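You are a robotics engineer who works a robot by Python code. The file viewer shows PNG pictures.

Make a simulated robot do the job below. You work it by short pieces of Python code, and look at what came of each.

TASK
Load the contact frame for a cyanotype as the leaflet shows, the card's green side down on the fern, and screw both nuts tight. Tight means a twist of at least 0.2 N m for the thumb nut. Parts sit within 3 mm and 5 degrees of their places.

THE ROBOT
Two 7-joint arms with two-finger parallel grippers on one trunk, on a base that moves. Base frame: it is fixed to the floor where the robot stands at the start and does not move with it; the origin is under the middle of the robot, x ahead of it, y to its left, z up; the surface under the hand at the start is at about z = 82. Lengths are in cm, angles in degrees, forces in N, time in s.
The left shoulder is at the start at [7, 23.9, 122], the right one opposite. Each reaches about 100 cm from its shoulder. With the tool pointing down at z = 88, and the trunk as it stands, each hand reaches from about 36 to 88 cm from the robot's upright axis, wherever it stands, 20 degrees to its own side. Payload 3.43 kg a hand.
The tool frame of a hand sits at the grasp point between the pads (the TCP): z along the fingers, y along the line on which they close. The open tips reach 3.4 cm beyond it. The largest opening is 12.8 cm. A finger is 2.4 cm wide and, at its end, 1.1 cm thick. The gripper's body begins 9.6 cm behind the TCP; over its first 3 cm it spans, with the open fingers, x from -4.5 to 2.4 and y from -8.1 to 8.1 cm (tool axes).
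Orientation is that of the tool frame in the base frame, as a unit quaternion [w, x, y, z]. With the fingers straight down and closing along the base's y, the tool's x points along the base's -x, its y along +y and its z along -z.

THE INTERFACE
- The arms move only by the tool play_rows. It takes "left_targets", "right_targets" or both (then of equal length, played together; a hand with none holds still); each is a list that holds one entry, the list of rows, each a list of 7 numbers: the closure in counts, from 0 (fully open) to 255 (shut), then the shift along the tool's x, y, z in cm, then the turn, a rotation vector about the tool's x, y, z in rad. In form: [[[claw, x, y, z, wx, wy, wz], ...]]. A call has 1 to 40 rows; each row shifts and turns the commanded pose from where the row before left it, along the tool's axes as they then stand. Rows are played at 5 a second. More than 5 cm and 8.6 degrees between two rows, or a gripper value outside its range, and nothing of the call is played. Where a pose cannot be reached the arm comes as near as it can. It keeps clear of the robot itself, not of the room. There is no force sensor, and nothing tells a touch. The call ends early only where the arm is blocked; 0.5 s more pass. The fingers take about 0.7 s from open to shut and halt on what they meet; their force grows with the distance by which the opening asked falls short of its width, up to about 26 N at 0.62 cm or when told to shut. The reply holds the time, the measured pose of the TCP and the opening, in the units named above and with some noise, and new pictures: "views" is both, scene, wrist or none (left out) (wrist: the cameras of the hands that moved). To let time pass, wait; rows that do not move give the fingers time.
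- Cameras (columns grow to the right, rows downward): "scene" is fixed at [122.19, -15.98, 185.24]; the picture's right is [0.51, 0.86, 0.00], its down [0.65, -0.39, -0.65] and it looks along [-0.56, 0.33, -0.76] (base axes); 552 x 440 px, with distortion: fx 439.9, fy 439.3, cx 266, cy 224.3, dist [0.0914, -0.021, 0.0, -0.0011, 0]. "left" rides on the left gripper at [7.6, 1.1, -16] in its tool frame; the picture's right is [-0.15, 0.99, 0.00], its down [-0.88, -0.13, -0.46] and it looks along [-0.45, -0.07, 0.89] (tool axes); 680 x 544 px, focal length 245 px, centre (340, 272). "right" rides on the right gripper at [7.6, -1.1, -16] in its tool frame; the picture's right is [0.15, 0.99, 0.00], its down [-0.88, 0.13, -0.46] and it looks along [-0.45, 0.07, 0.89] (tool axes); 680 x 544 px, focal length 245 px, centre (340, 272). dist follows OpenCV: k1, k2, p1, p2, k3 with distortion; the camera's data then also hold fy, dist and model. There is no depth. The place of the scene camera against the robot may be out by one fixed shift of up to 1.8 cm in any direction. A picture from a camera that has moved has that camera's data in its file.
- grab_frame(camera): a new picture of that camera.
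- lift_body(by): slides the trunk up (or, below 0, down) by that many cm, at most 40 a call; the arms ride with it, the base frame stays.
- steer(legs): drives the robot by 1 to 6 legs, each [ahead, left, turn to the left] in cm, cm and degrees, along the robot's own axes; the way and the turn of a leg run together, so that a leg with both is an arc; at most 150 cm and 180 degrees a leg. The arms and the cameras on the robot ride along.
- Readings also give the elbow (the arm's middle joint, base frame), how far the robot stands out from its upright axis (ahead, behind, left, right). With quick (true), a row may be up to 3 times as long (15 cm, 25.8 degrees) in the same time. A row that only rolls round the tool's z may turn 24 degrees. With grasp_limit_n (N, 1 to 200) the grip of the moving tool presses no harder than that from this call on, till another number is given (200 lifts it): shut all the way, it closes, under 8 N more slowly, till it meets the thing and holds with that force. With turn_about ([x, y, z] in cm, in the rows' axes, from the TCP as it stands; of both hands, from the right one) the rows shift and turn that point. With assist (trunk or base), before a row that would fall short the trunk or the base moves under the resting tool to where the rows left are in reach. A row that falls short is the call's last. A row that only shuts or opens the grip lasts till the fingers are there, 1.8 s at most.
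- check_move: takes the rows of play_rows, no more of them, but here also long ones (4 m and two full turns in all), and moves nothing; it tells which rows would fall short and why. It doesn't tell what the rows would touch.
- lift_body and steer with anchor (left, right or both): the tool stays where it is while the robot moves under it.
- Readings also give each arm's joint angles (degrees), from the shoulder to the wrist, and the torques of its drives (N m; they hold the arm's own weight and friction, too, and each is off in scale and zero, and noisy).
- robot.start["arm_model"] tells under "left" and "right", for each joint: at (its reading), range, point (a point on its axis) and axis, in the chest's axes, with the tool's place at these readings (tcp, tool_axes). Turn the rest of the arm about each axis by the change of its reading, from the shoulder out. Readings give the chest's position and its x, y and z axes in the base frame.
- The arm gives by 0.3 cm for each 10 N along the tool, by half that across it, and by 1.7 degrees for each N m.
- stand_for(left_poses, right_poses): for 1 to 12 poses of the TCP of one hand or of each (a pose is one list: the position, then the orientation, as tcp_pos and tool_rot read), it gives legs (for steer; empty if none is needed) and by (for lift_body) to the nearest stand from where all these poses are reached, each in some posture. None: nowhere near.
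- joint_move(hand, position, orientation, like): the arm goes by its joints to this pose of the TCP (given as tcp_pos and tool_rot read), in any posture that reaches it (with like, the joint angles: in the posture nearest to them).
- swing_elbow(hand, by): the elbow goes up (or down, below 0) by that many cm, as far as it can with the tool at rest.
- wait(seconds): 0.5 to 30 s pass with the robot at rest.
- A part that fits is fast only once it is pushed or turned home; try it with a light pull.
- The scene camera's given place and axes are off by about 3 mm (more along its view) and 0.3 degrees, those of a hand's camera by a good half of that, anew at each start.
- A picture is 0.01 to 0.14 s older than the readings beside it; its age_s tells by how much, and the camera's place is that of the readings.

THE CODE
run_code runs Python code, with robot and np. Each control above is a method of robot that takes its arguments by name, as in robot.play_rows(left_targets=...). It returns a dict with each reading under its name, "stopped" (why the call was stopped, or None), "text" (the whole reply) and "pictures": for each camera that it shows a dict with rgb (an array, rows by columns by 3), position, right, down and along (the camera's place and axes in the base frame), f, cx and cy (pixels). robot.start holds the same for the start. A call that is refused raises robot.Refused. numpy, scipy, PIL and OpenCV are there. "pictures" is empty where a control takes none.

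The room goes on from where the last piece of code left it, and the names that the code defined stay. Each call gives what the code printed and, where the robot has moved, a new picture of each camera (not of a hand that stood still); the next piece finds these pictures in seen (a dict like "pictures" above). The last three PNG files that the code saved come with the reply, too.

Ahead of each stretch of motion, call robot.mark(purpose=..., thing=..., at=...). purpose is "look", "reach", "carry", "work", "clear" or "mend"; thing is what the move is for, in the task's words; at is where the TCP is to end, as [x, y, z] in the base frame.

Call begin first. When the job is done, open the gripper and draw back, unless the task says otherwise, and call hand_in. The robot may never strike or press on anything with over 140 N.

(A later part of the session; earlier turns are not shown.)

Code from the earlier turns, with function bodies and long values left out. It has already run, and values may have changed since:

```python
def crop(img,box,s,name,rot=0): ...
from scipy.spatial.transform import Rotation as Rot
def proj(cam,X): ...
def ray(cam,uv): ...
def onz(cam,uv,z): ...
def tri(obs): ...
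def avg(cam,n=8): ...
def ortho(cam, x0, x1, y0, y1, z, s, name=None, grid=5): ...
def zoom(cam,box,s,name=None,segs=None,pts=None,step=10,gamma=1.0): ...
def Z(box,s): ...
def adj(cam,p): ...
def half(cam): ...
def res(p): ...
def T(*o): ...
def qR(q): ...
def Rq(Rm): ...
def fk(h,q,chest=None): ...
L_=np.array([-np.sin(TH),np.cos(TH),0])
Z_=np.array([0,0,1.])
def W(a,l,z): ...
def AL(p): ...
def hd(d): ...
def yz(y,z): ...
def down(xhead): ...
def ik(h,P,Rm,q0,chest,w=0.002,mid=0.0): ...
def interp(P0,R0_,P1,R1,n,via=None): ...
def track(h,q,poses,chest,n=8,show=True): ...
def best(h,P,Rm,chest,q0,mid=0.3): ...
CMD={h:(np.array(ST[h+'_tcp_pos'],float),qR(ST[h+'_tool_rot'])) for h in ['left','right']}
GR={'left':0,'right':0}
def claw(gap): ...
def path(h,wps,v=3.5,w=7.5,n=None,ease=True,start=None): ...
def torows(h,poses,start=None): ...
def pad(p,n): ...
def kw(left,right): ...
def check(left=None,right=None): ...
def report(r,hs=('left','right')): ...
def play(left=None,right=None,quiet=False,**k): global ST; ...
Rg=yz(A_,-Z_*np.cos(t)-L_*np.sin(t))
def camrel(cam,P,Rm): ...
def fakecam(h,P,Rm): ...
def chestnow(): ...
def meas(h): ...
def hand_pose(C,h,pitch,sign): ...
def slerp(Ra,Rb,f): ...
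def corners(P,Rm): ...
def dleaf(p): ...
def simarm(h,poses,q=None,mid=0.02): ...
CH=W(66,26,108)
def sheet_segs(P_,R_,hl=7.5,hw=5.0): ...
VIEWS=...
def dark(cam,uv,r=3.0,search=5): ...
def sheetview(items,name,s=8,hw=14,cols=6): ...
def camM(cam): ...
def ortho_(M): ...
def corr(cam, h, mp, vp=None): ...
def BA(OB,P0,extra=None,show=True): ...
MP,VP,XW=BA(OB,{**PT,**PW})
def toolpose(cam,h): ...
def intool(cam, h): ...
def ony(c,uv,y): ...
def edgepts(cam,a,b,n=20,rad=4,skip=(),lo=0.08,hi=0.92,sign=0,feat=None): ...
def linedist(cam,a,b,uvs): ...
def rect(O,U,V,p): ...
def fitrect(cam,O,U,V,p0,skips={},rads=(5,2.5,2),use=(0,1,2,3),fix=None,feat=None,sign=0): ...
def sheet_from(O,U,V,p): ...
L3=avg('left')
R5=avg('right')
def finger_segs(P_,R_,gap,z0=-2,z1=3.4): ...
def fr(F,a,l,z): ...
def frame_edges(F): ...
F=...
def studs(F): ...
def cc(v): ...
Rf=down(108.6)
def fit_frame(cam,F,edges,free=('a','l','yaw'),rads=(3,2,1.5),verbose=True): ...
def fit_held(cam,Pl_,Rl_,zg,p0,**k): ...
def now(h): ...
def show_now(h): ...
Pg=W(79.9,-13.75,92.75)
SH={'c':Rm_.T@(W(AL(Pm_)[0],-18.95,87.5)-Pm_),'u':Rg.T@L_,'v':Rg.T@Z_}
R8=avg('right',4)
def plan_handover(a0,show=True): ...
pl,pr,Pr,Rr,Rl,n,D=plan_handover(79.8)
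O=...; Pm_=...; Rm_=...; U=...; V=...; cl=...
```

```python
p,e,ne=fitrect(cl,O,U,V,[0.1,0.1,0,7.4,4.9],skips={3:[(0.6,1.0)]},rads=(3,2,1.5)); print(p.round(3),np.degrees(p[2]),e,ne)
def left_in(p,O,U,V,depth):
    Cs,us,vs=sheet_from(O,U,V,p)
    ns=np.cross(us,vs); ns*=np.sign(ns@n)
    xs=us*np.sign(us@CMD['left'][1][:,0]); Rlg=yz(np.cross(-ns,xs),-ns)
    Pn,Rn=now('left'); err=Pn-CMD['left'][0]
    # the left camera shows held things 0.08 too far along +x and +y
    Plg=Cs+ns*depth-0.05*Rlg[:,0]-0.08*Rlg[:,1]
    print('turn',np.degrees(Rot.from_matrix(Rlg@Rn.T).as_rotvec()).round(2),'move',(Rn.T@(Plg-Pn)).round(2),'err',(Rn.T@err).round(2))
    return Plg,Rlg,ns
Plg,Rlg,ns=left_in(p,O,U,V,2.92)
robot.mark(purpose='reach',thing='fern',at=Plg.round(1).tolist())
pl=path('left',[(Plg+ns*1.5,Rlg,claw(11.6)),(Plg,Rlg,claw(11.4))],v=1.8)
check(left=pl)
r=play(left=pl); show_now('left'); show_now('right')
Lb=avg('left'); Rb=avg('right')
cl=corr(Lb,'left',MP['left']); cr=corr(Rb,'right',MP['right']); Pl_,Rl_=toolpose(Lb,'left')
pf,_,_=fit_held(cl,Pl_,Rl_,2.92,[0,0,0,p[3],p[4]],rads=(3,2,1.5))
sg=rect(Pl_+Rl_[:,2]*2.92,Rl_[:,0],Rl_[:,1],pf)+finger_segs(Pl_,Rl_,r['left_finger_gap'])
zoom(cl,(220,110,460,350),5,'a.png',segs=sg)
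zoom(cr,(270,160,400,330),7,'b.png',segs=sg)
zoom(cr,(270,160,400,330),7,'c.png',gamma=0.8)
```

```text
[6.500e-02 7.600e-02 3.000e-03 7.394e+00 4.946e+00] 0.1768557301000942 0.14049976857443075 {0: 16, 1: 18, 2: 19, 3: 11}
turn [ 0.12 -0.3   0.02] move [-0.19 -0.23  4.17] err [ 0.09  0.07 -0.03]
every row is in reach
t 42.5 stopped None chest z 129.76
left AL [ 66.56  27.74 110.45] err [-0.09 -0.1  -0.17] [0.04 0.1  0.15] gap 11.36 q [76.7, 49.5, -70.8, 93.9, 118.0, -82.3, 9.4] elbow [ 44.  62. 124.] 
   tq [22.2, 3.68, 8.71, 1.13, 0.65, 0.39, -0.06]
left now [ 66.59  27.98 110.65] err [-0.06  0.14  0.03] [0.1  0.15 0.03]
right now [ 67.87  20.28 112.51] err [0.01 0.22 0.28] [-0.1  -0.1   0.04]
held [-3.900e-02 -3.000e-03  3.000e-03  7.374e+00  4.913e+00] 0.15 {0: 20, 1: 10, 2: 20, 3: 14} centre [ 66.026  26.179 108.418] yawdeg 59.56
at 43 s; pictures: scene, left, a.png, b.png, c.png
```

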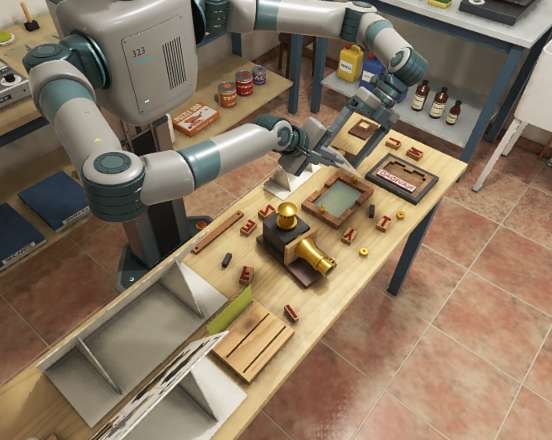

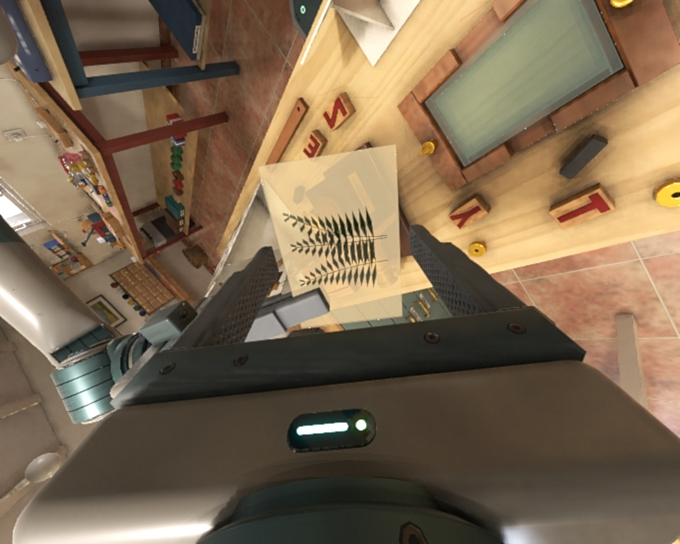

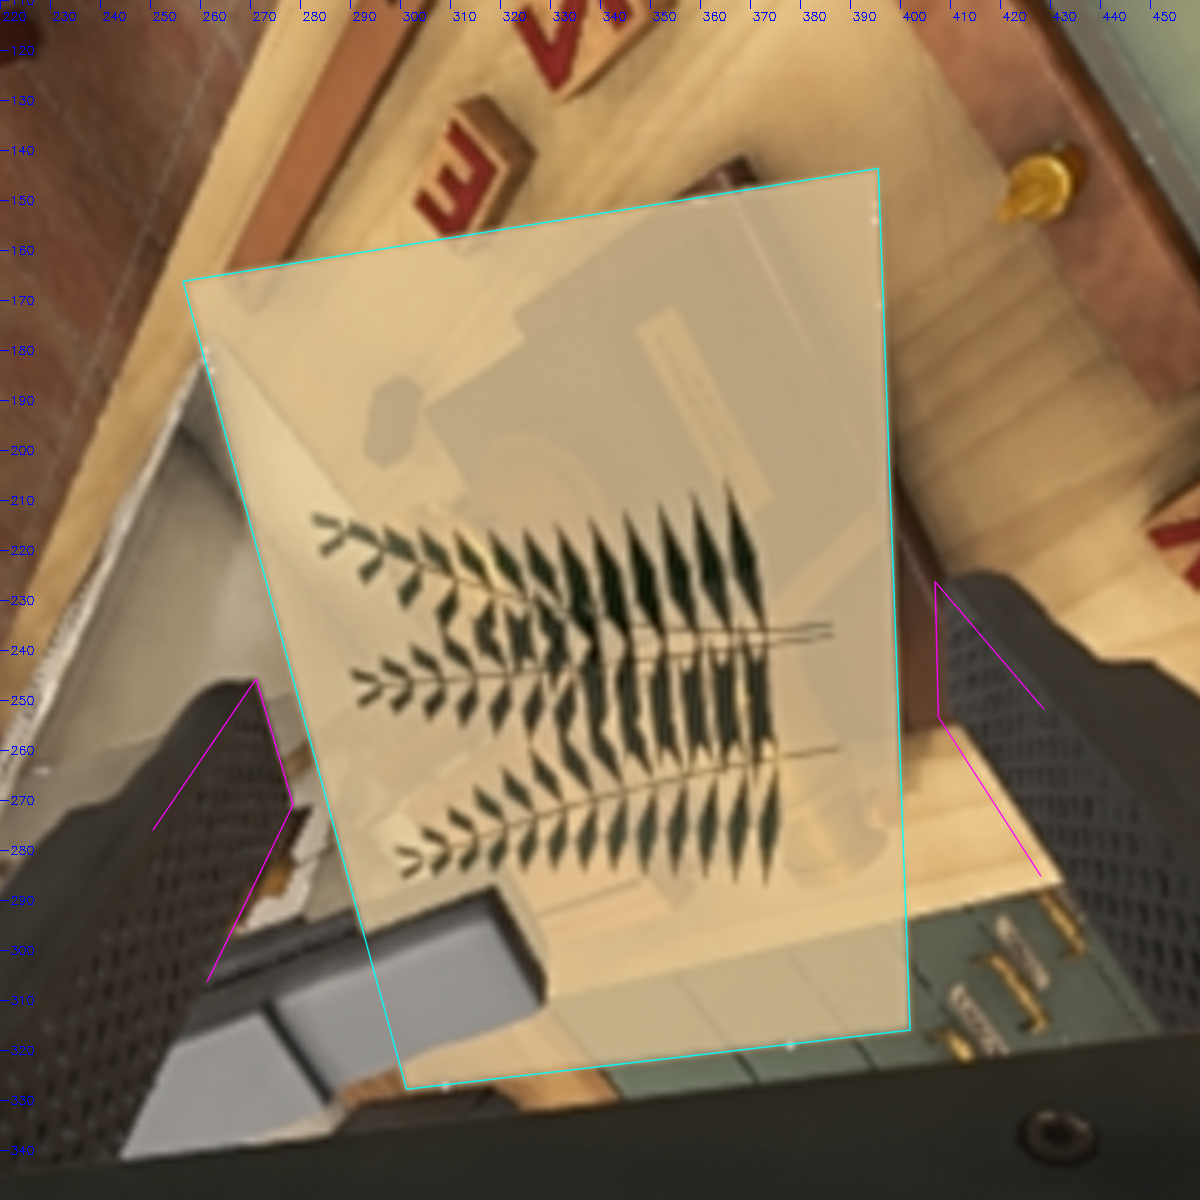

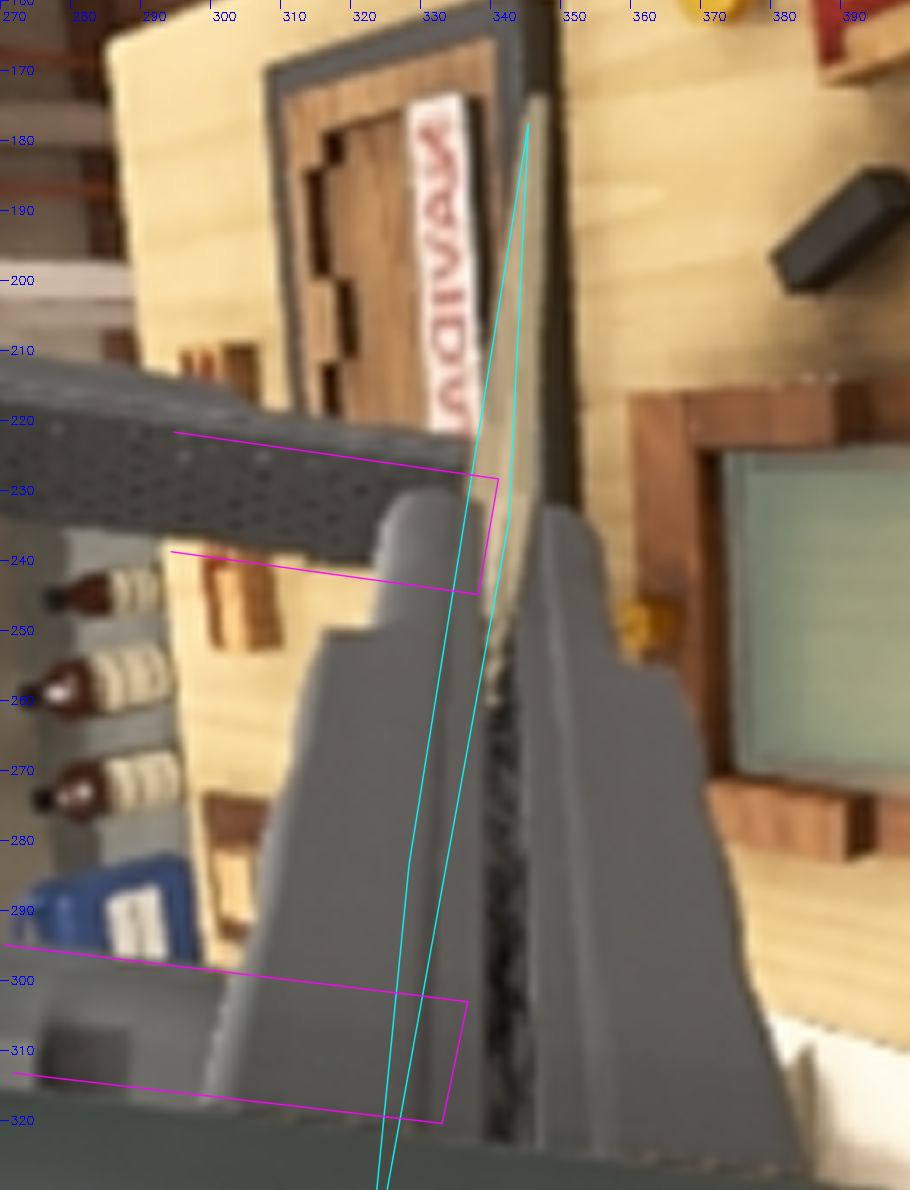

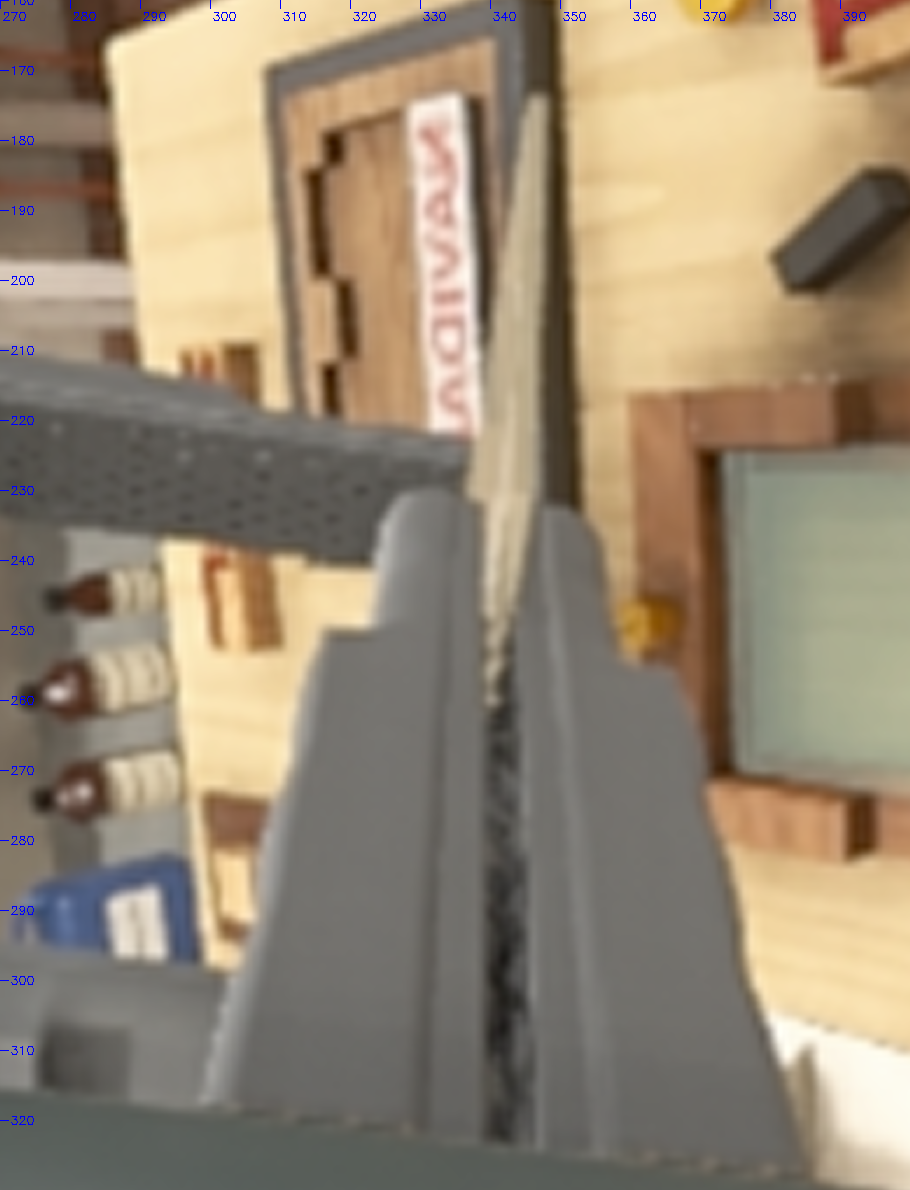

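```python
def fmodel(P_,R_,gap):
    sg=[]
    for s in (-1,1):
        for x in (-1.2,1.2):
            k=[P_+R_@np.array([x,s*(gap/2+y),z]) for y,z in [(0,-8),(0,3.4),(1.1,3.4),(1.1,-1.0),(1.6,-1.0),(1.6,-8),(0,-8)]]
            sg+=[(k[i],k[i+1],(255,0,255)) for i in range(len(k)-1)]
    return sg
Pm_,Rm_=toolpose(Rb,'right')
zoom(cr,(220,180,370,260),9,'a.png',segs=fmodel(Pl_,Rl_,11.36)+sheet_segs(Pm_,Rm_),gamma=0.8)
c5=corr(R5,'right',MP['right'])
zoom(c5,(310,180,460,260),9,'b.png',segs=fmodel(*toolpose(L3,'left'),11.6)+sheet_segs(*toolpose(R5,'right')),gamma=0.8)
zoom(cr,(220,180,370,260),9,'c.png',gamma=0.8)
print('plane depth by readings', (Rl_.T@(Pm_+Rm_@SH['c']-Pl_)).round(2))
a,b=toolpose(L3,'left'); c,d=toolpose(R5,'right'); print('glass by readings',(b.T@(c+d@SH['c']-a)).round(2))
```

```text
plane depth by readings [0.02 0.1  3.02]
glass by readings [-0.16  0.2   3.12]
at 43 s; pictures: a.png, b.png, c.png
```

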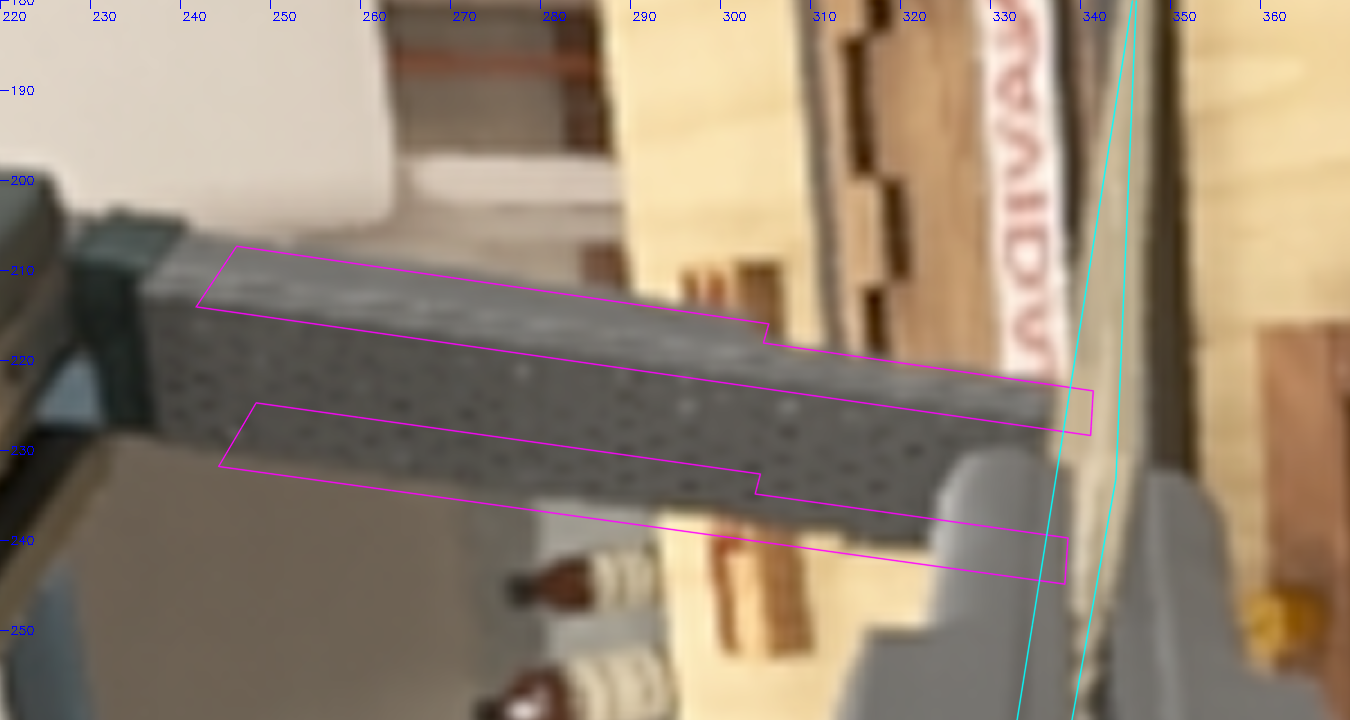

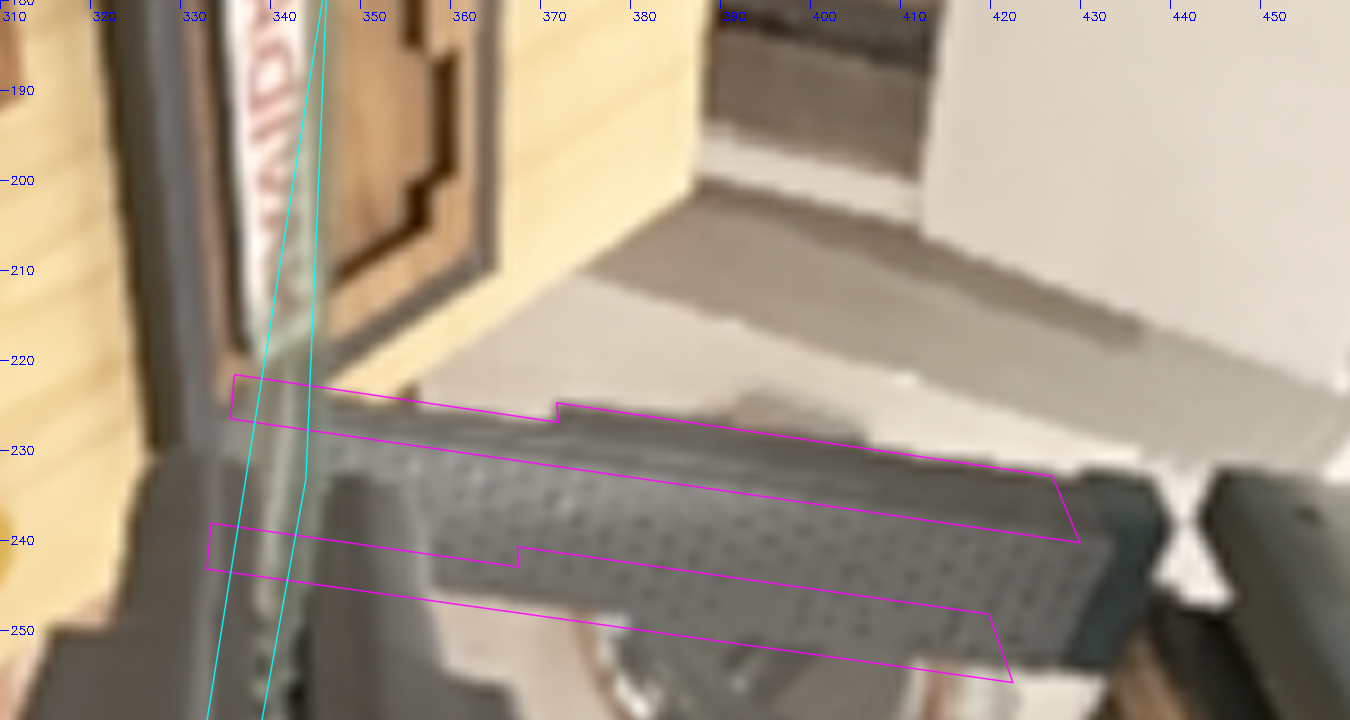

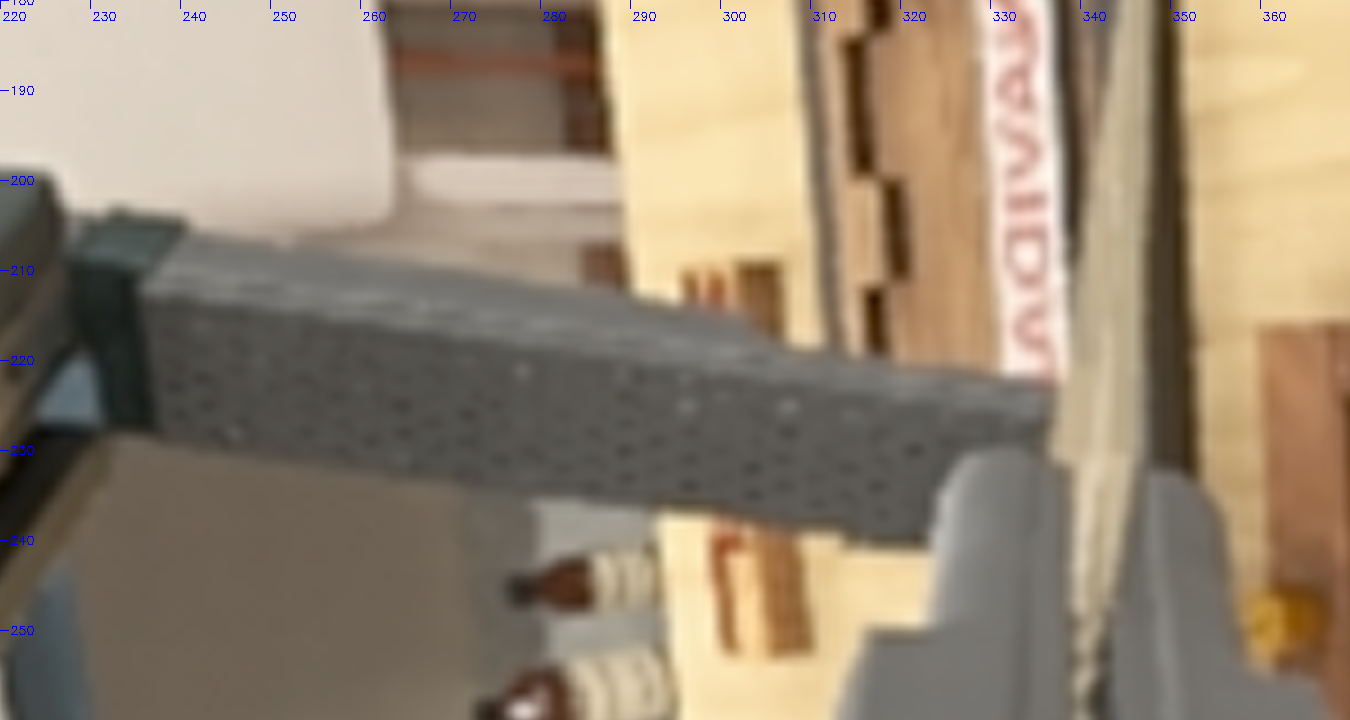

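```python
Plg=Plg+Rlg[:,2]*0.2-0.05*Rlg[:,1]
r=play(left=[(Plg,Rlg,claw(11.0)),(Plg,Rlg,claw(10.6)),(Plg,Rlg,255)],grasp_limit_n=10); report(r,['right'])
Lc=avg('left'); cl=corr(Lc,'left',MP['left']); Pl_,Rl_=toolpose(Lc,'left')
pf,_,_=fit_held(cl,Pl_,Rl_,3.0,[0,0.05,0,7.46,4.97],rads=(3,2,1.5))
```

```text
t 43.7 stopped None chest z 129.76
left AL [ 66.6   27.67 110.37] err [ 0.01 -0.01 -0.12] [-0.34  0.15  0.16] gap 9.97 q [76.5, 49.4, -70.7, 93.9, 118.1, -82.1, 9.5] elbow [ 44.  62. 124.] 
   tq [22.11, 3.71, 8.74, 1.2, 0.72, 0.44, -0.02]
t 43.7 stopped None chest z 129.76
right AL [ 67.81  19.99 112.36] err [-0.06 -0.07  0.13] [-0.22 -0.03 -0.05] gap 0.15 q [93.8, 23.1, -98.0, 107.7, -106.1, 34.7, 112.5] elbow [ 55. -30. 132.] 
   tq [25.93, 0.32, 10.67, -0.03, -0.2, -0.9, -0.1]
held [-1.300e-01  8.900e-02  3.000e-03  7.479e+00  4.978e+00] 0.17 {0: 20, 1: 11, 2: 20, 3: 14} centre [ 66.183  25.838 108.243] yawdeg 59.57
at 44 s; pictures: scene, left
```

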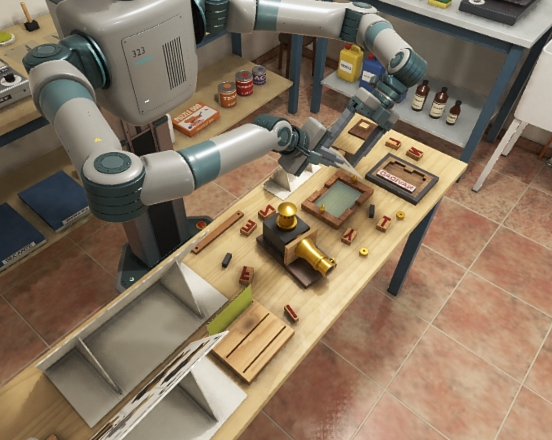

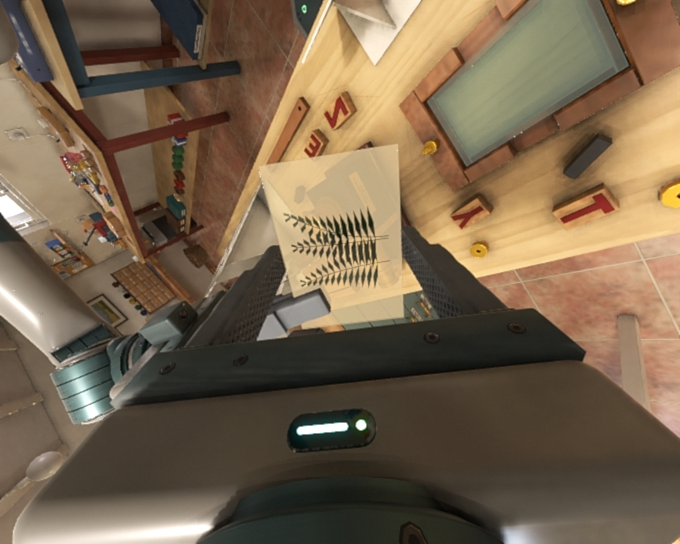

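```python
def release_and_go(pl_wps,pr_wps,thing,at):
    Pr,Rr=CMD['right']
    robot.mark(purpose='clear',thing=thing,at=(Pr-Rr[:,2]*6).round(1).tolist())
    p=[(Pr,Rr,claw(2.0))]
    GR['right']=claw(2.0); p+=path('right',[(Pr-Rr[:,2]*6,Rr,claw(3.0))],v=2.5); GR['right']=255
    r=play(right=p,quiet=True)
    print('left gap',r['left_finger_gap'],'right gap',r['right_finger_gap'])
    assert 9.5<r['left_finger_gap']<10.1 and not r['stopped']
    pl=path('left',pl_wps,v=3,w=7); pr=path('right',pr_wps,w=8)
    s=simarm('right',pr); print(len(pl),len(pr),s)
    c=check(left=pl,right=pr)
    assert 'every row' in c['text'] and s[2]>12
    robot.mark(purpose='carry',thing=thing,at=at)
    return play(left=pl,right=pr)
R0l=CMD['left'][1]
tg=(63.65,35.25)
r=release_and_go([(W(64.5,33.5,103),slerp(R0l,Rf,0.7)),(W(*tg,96),Rf),(W(*tg,91.5),Rf),(W(*tg,88.3),Rf)],
  [(W(71,3,114),slerp(Rg,Rr,0.5)),(W(69.5,-8.5,106),Rg),(W(68.7,-11.9,99.5),Rg,claw(3.5))],'fern',W(*tg,86.4).round(1).tolist())
def look_frame(name,depth,p0):
    Lx=avg('left'); VIEWS[name]=('left',Lx,1); cl=cc(name); Pl_,Rl_=toolpose(Lx,'left'); show_now('left')
    G=dict(F); G.update(a=63.68,l=35.03,yaw=0.004)
    G=fit_frame(cl,G,{('oe',1):(),('os',1,1):(),('os',-1,1):()},free=('a','l','yaw','oa'))
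    p,c,u=fit_held(cl,Pl_,Rl_,depth,p0,rads=(2,1.5,1.2))
    sg=[(a,b,(255,255,0)) for a,b in rect(Pl_+Rl_[:,2]*depth,Rl_[:,0],Rl_[:,1],p)]
    zoom(cl,(215,85,445,350),5.3,'a.png',segs=list(frame_edges(G).values())+studs(G)+sg)
    zoom(cl,(215,85,445,350),5.3,'b.png',gamma=0.8)
    return G,p,c,u
F.update(ol=10.22)
G,pf,c,u=look_frame('L10',3.05,[-0.15,0.087,0.003,7.5,5])
```

```text
left gap 9.96 right gap 3.05
14 19 (array([  94.65104046,   29.03919008, -107.87367642,   97.43092773,
        -93.7149151 ,   87.95307683,  -21.90826567]), array([ 53.1329782 , -34.38120442, 131.42635758]), np.float64(17.79997109577905), np.float64(0.0005580404782458505))
every row is in reach
t 50.3 stopped None chest z 129.98
left AL [63.77 35.2  88.35] err [ 0.12 -0.05  0.05] [ 0.19  0.13 -0.37] gap 9.96 q [67.5, 48.3, -86.3, 105.4, 71.8, -81.3, -32.0] elbow [ 43.  62. 118.] 
   tq [20.91, 4.59, 7.94, 1.83, -0.01, 0.14, -0.08]
right AL [ 68.65 -12.02  99.53] err [-0.05 -0.12  0.03] [ 0.2   0.11 -0.07] gap 3.45 q [94.4, 29.7, -107.7, 98.4, -94.0, 87.8, -21.4] elbow [ 53. -35. 132.] 
   tq [25.67, -0.02, 8.29, -0.06, -0.25, 0.26, 0.06]
left now [63.6  35.14 88.31] err [-0.05 -0.11  0.01] [ 0.17  0.12 -0.36]
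{'a': np.float64(63.585), 'l': np.float64(35.023), 'yaw': np.float64(-0.001), 'oa': np.float64(7.017)} yawdeg -0.06 {('oe', 1): (15, 0.0), ('os', 1, 1): (16, 0.04), ('os', -1, 1): (15, -0.02)}
held [-1.470e-01  7.300e-02  3.000e-03  7.521e+00  4.998e+00] 0.07 {0: 19, 1: 14, 2: 20, 3: 14} centre [63.668 35.001 85.255] yawdeg -0.54
at 50 s; pictures: scene, right, left, a.png, b.png
```

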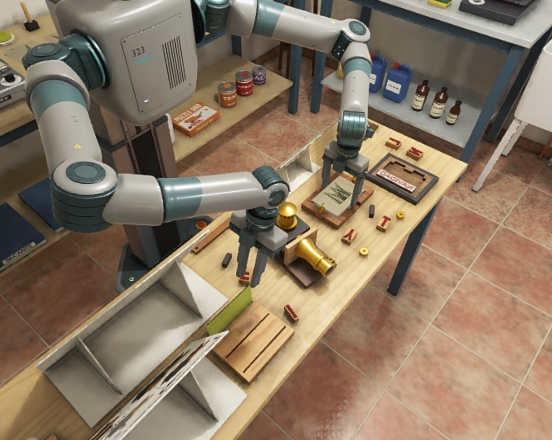

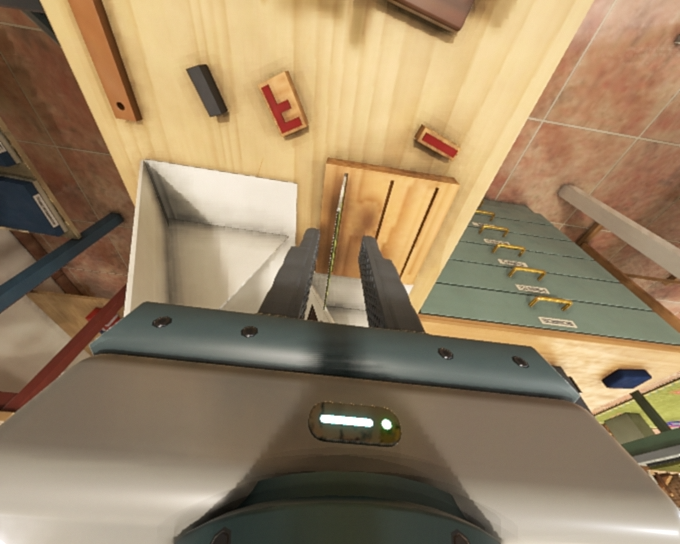

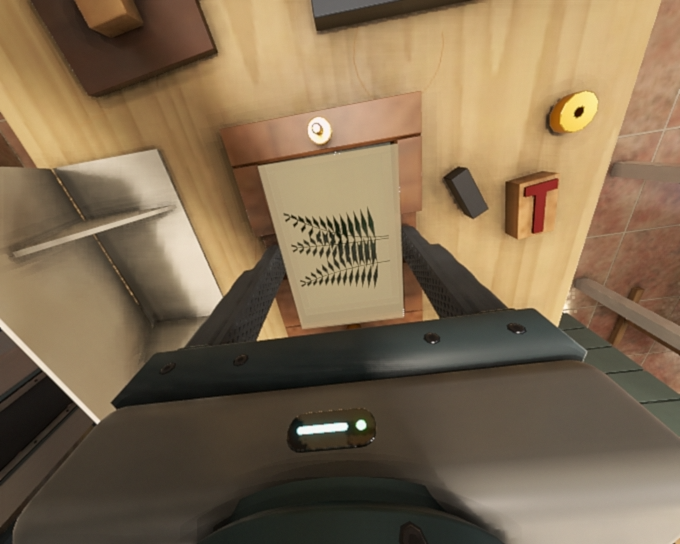

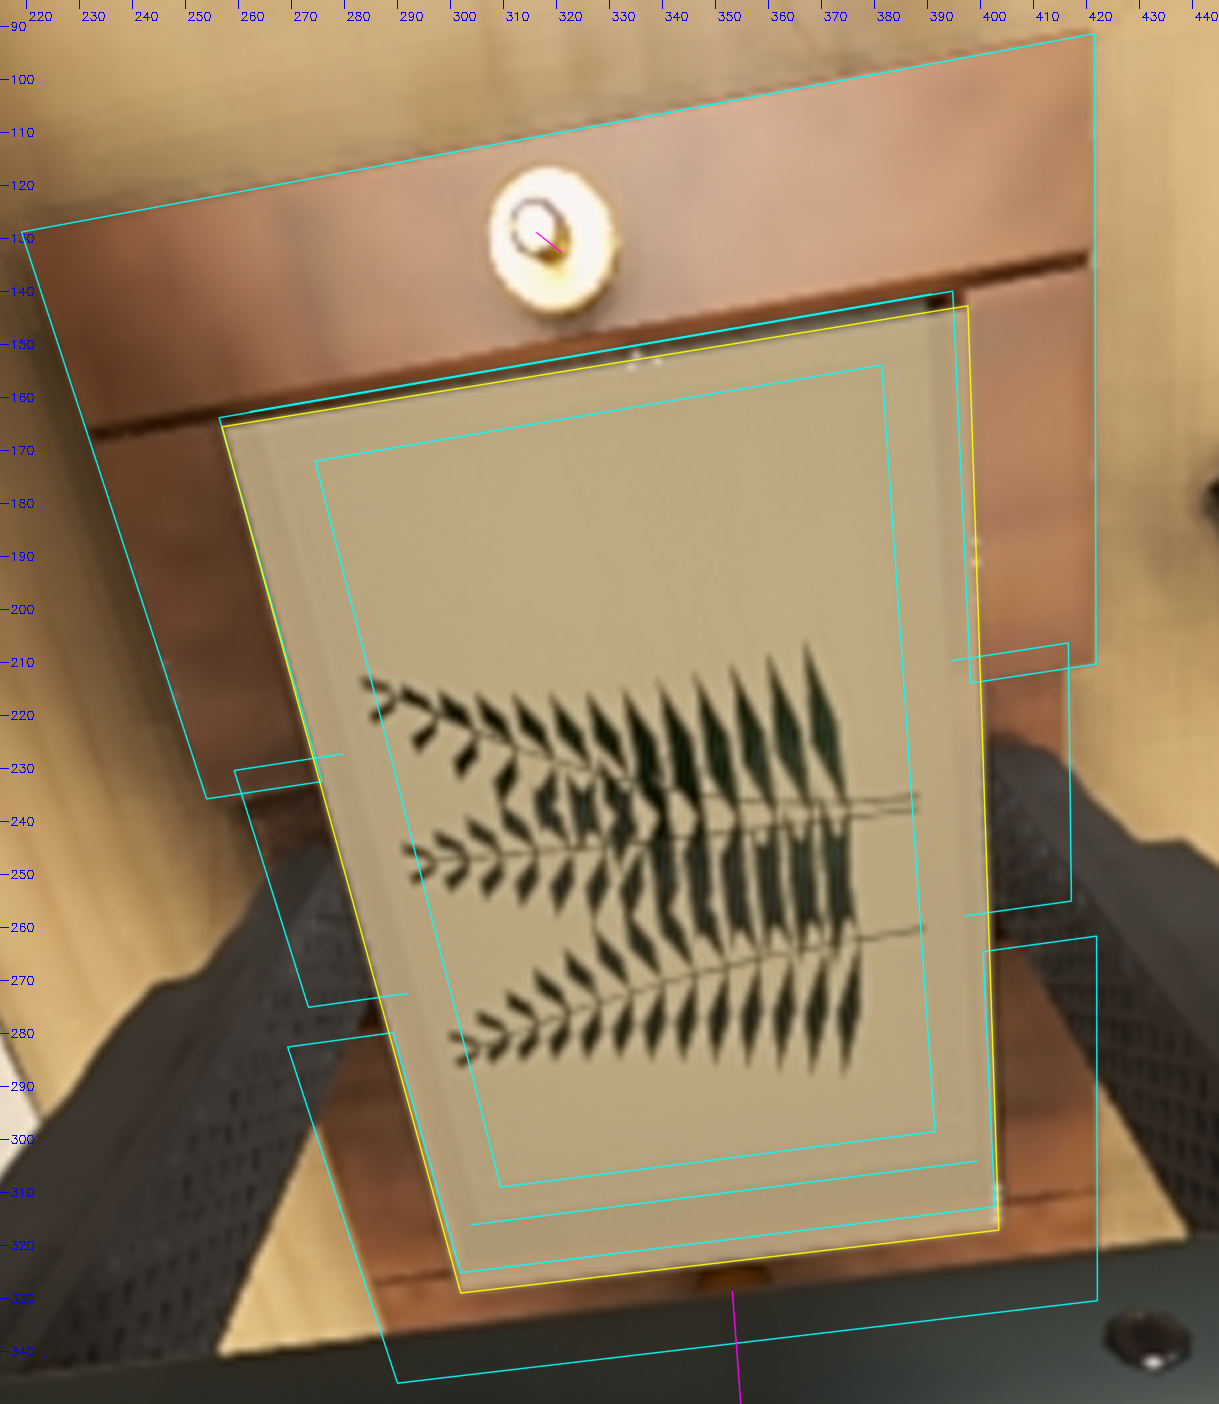

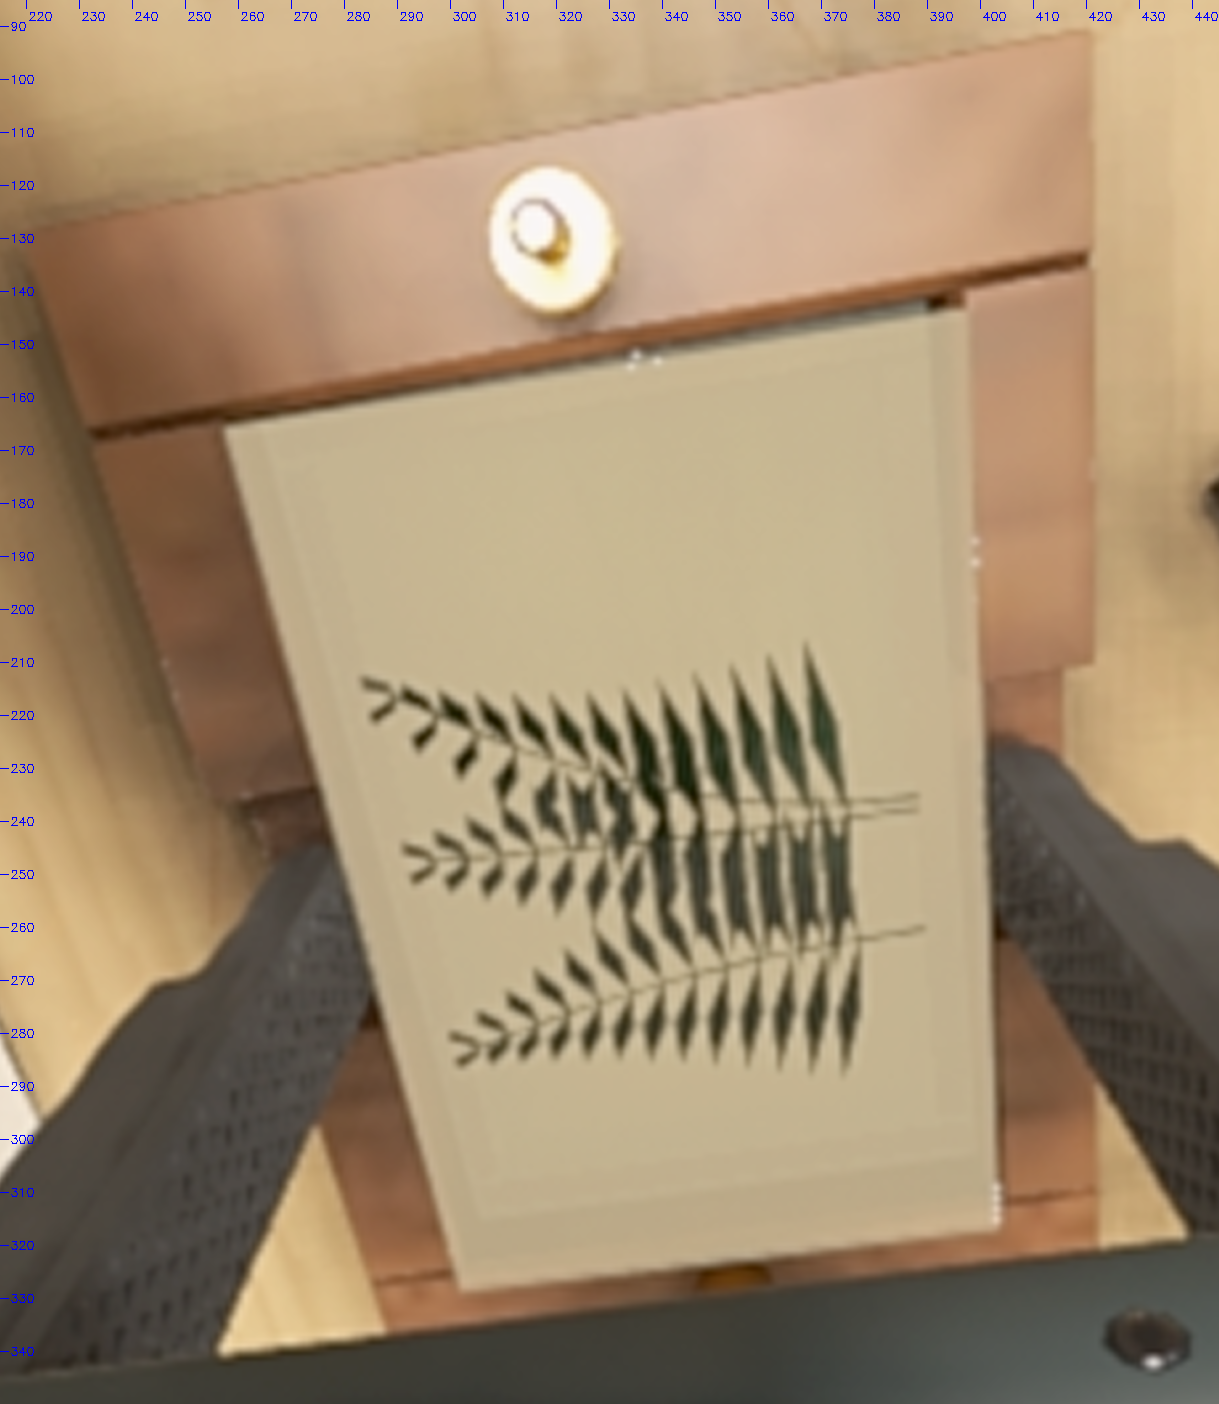

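```python
Rf2=down(108.6+0.48)
pl=path('left',[(W(63.55,35.27,87.8),Rf2),(W(63.53,35.27,86.4),Rf2)],v=0.65)
r=play(left=pl)
G,pf,c,u=look_frame('L11',3.05,pf)
```

```text
t 51.4 stopped None chest z 129.99
left AL [63.59 35.31 86.63] err [0.06 0.04 0.23] [ 0.11 -0.35 -0.12] gap 9.96 q [65.8, 48.1, -86.7, 104.5, 70.1, -79.7, -31.5] elbow [ 43.  61. 117.] 
   tq [18.23, 5.12, 6.52, 2.48, 0.17, 0.14, -0.13]
left now [63.72 35.18 86.71] err [ 0.19 -0.09  0.31] [ 0.15 -0.29 -0.2 ]
{'a': np.float64(63.856), 'l': np.float64(35.035), 'yaw': np.float64(0.003), 'oa': np.float64(7.048)} yawdeg 0.19 {('oe', 1): (13, -0.01), ('os', 1, 1): (16, -0.01), ('os', -1, 1): (15, -0.01)}
held [-2.050e-01  8.400e-02  4.000e-03  7.573e+00  5.014e+00] 0.08 {0: 20, 1: 14, 2: 20, 3: 14} centre [63.816 34.986 83.66 ] yawdeg 0.08
at 51 s; pictures: scene, left, a.png, b.png
```

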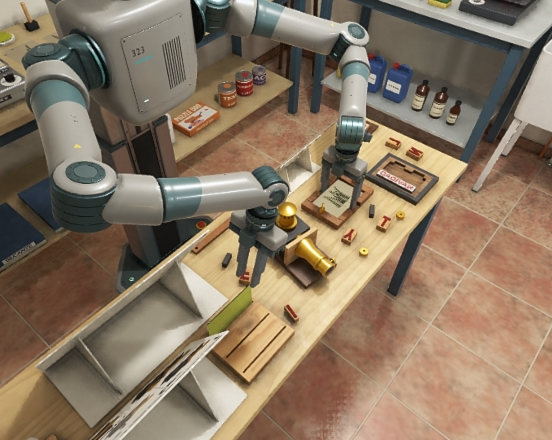

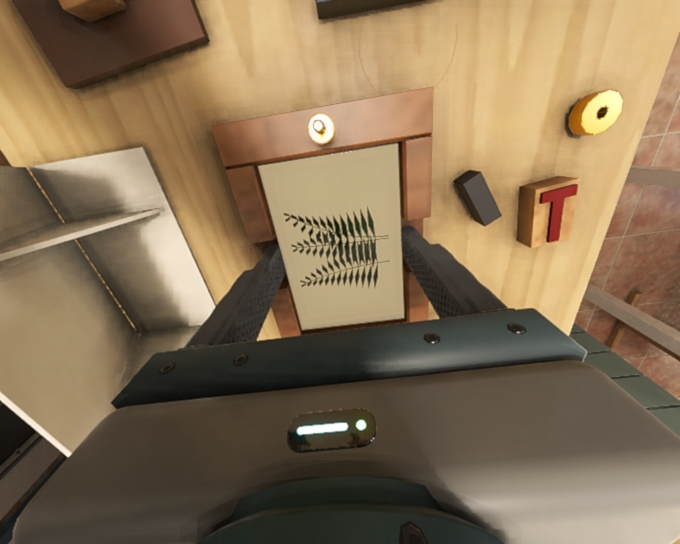

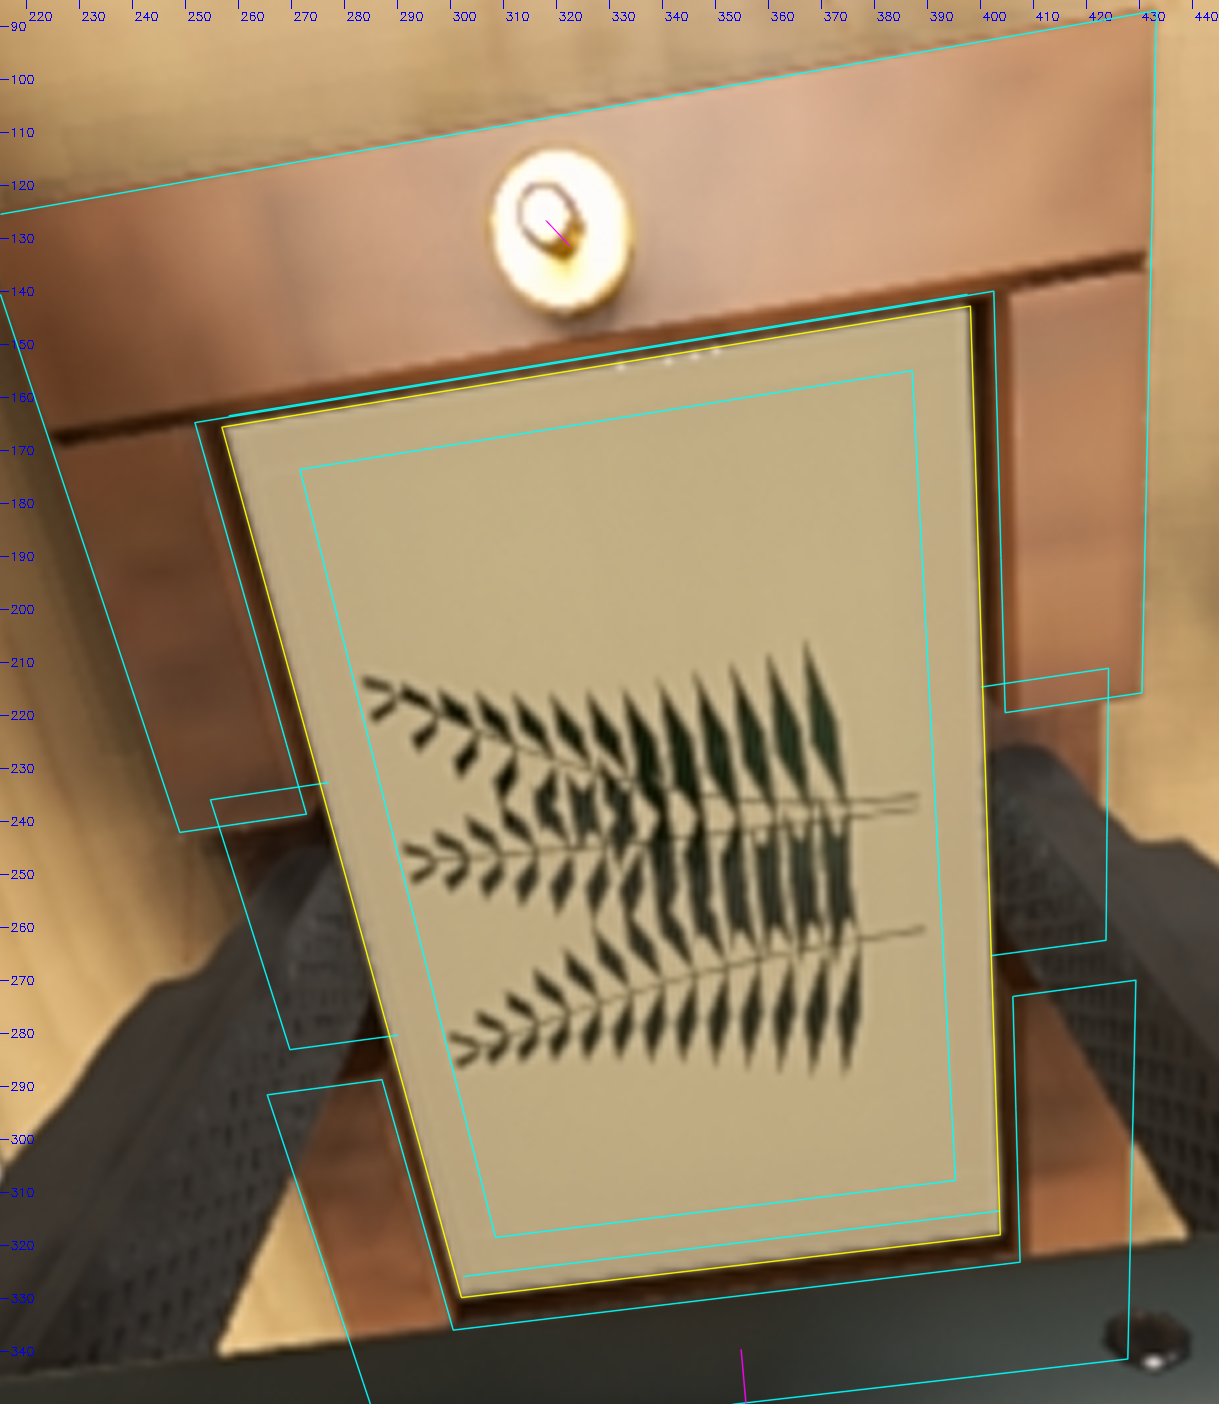

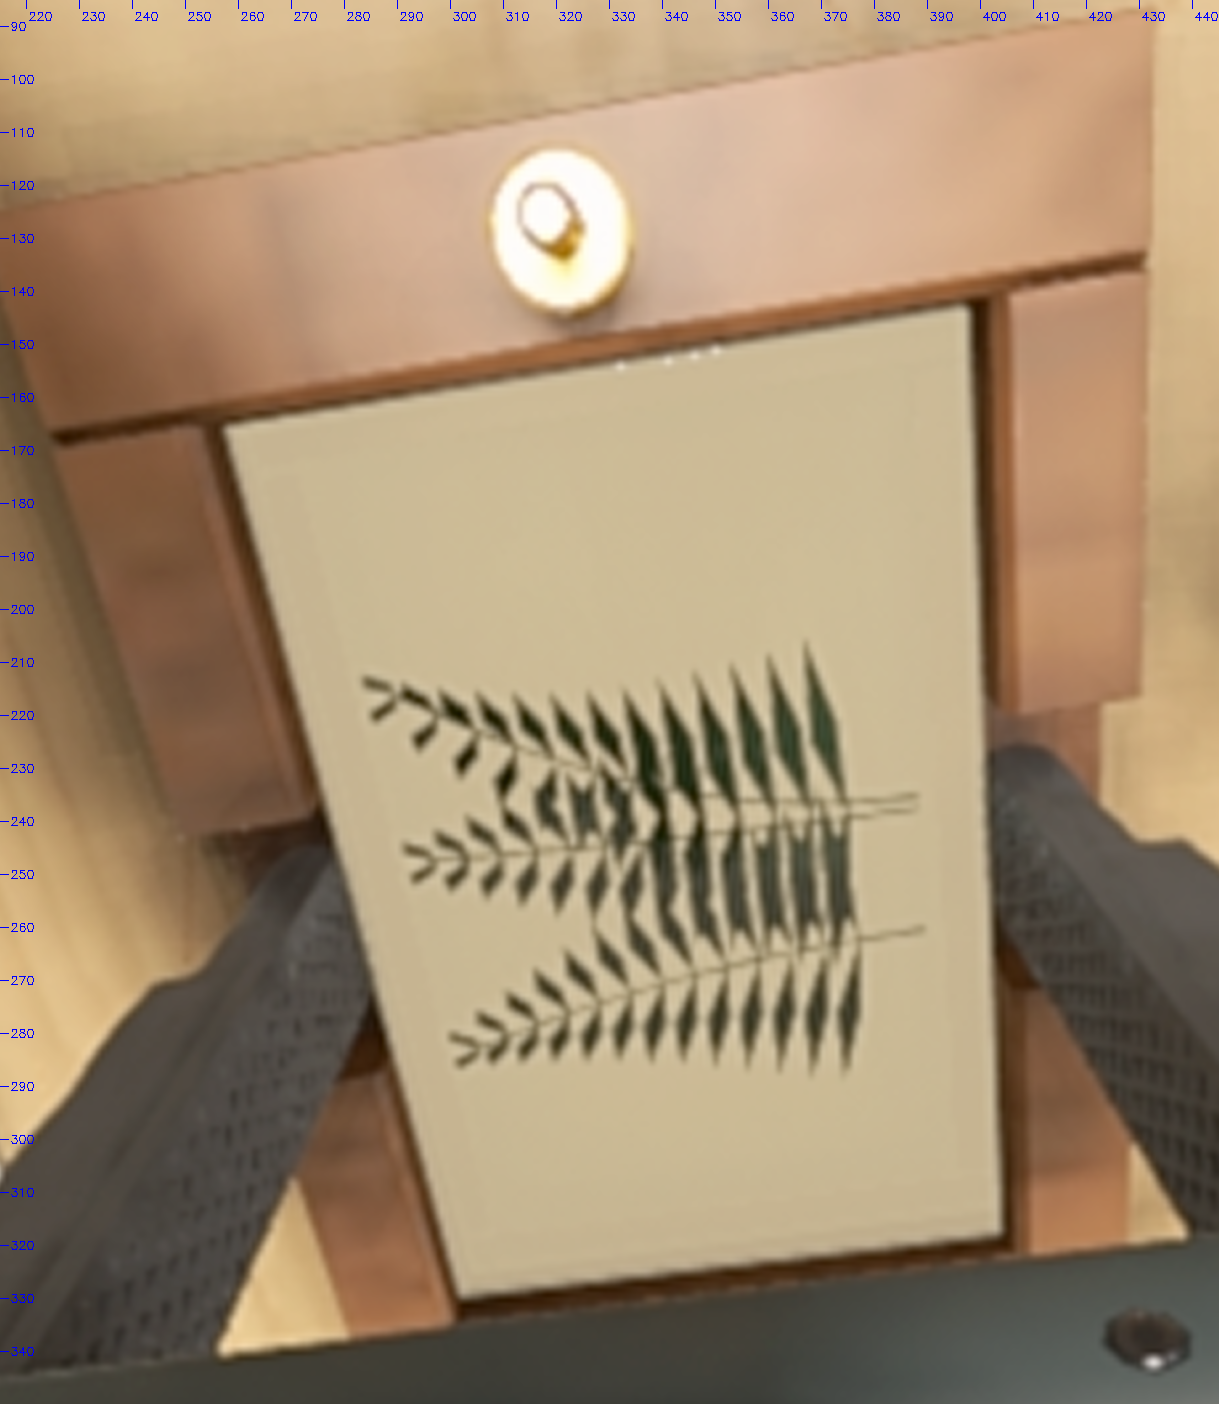

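```python
robot.mark(purpose='clear',thing='fern',at=W(63.6,35.2,92).round(1).tolist())
P_,R_=CMD['left']
r=play(left=[(P_+Z_*0.3,R_,255),(P_+Z_*0.3,R_,claw(11.0))])
G,pf2,c,u=look_frame('L12',3.45,[-0.1,0.08,0.003,7.5,5])
Rc=avg('right'); cr=corr(Rc,'right',MP['right']); show_now('right')
sg=[(W(68.1,-11.4,92.45),W(68.1,-26.3,92.45)),(W(68.65,-11.2,84.3),W(68.65,-26.5,84.3))]
zoom(cr,(260,130,420,330),6,'c.png',segs=sg+finger_segs(*toolpose(Rc,'right'),3.45))
```

```text
t 52.9 stopped None chest z 129.98
left AL [63.53 35.29 86.63] err [ 0.    0.02 -0.07] [ 0.02 -0.41 -0.12] gap 11.07 q [65.9, 48.3, -86.6, 104.7, 70.2, -79.7, -31.7] elbow [ 43.  62. 118.] 
   tq [20.23, 5.55, 7.9, 2.07, 0.03, 0.2, -0.08]
left now [63.46 35.24 86.63] err [-0.07 -0.03 -0.07] [ 0.13 -0.14 -0.37]
{'a': np.float64(63.609), 'l': np.float64(34.966), 'yaw': np.float64(0.0), 'oa': np.float64(6.998)} yawdeg 0.01 {('oe', 1): (14, -0.01), ('os', 1, 1): (16, -0.01), ('os', -1, 1): (16, -0.02)}
held [-2.950e-01  1.160e-01  1.000e-03  7.558e+00  5.047e+00] 0.07 {0: 20, 1: 14, 2: 20, 3: 14} centre [63.589 34.956 83.175] yawdeg 0.06
right now [ 68.58 -11.85  99.8 ] err [-0.12  0.05  0.3 ] [ 0.17  0.25 -0.13]
at 53 s; pictures: scene, left, a.png, b.png, c.png
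```

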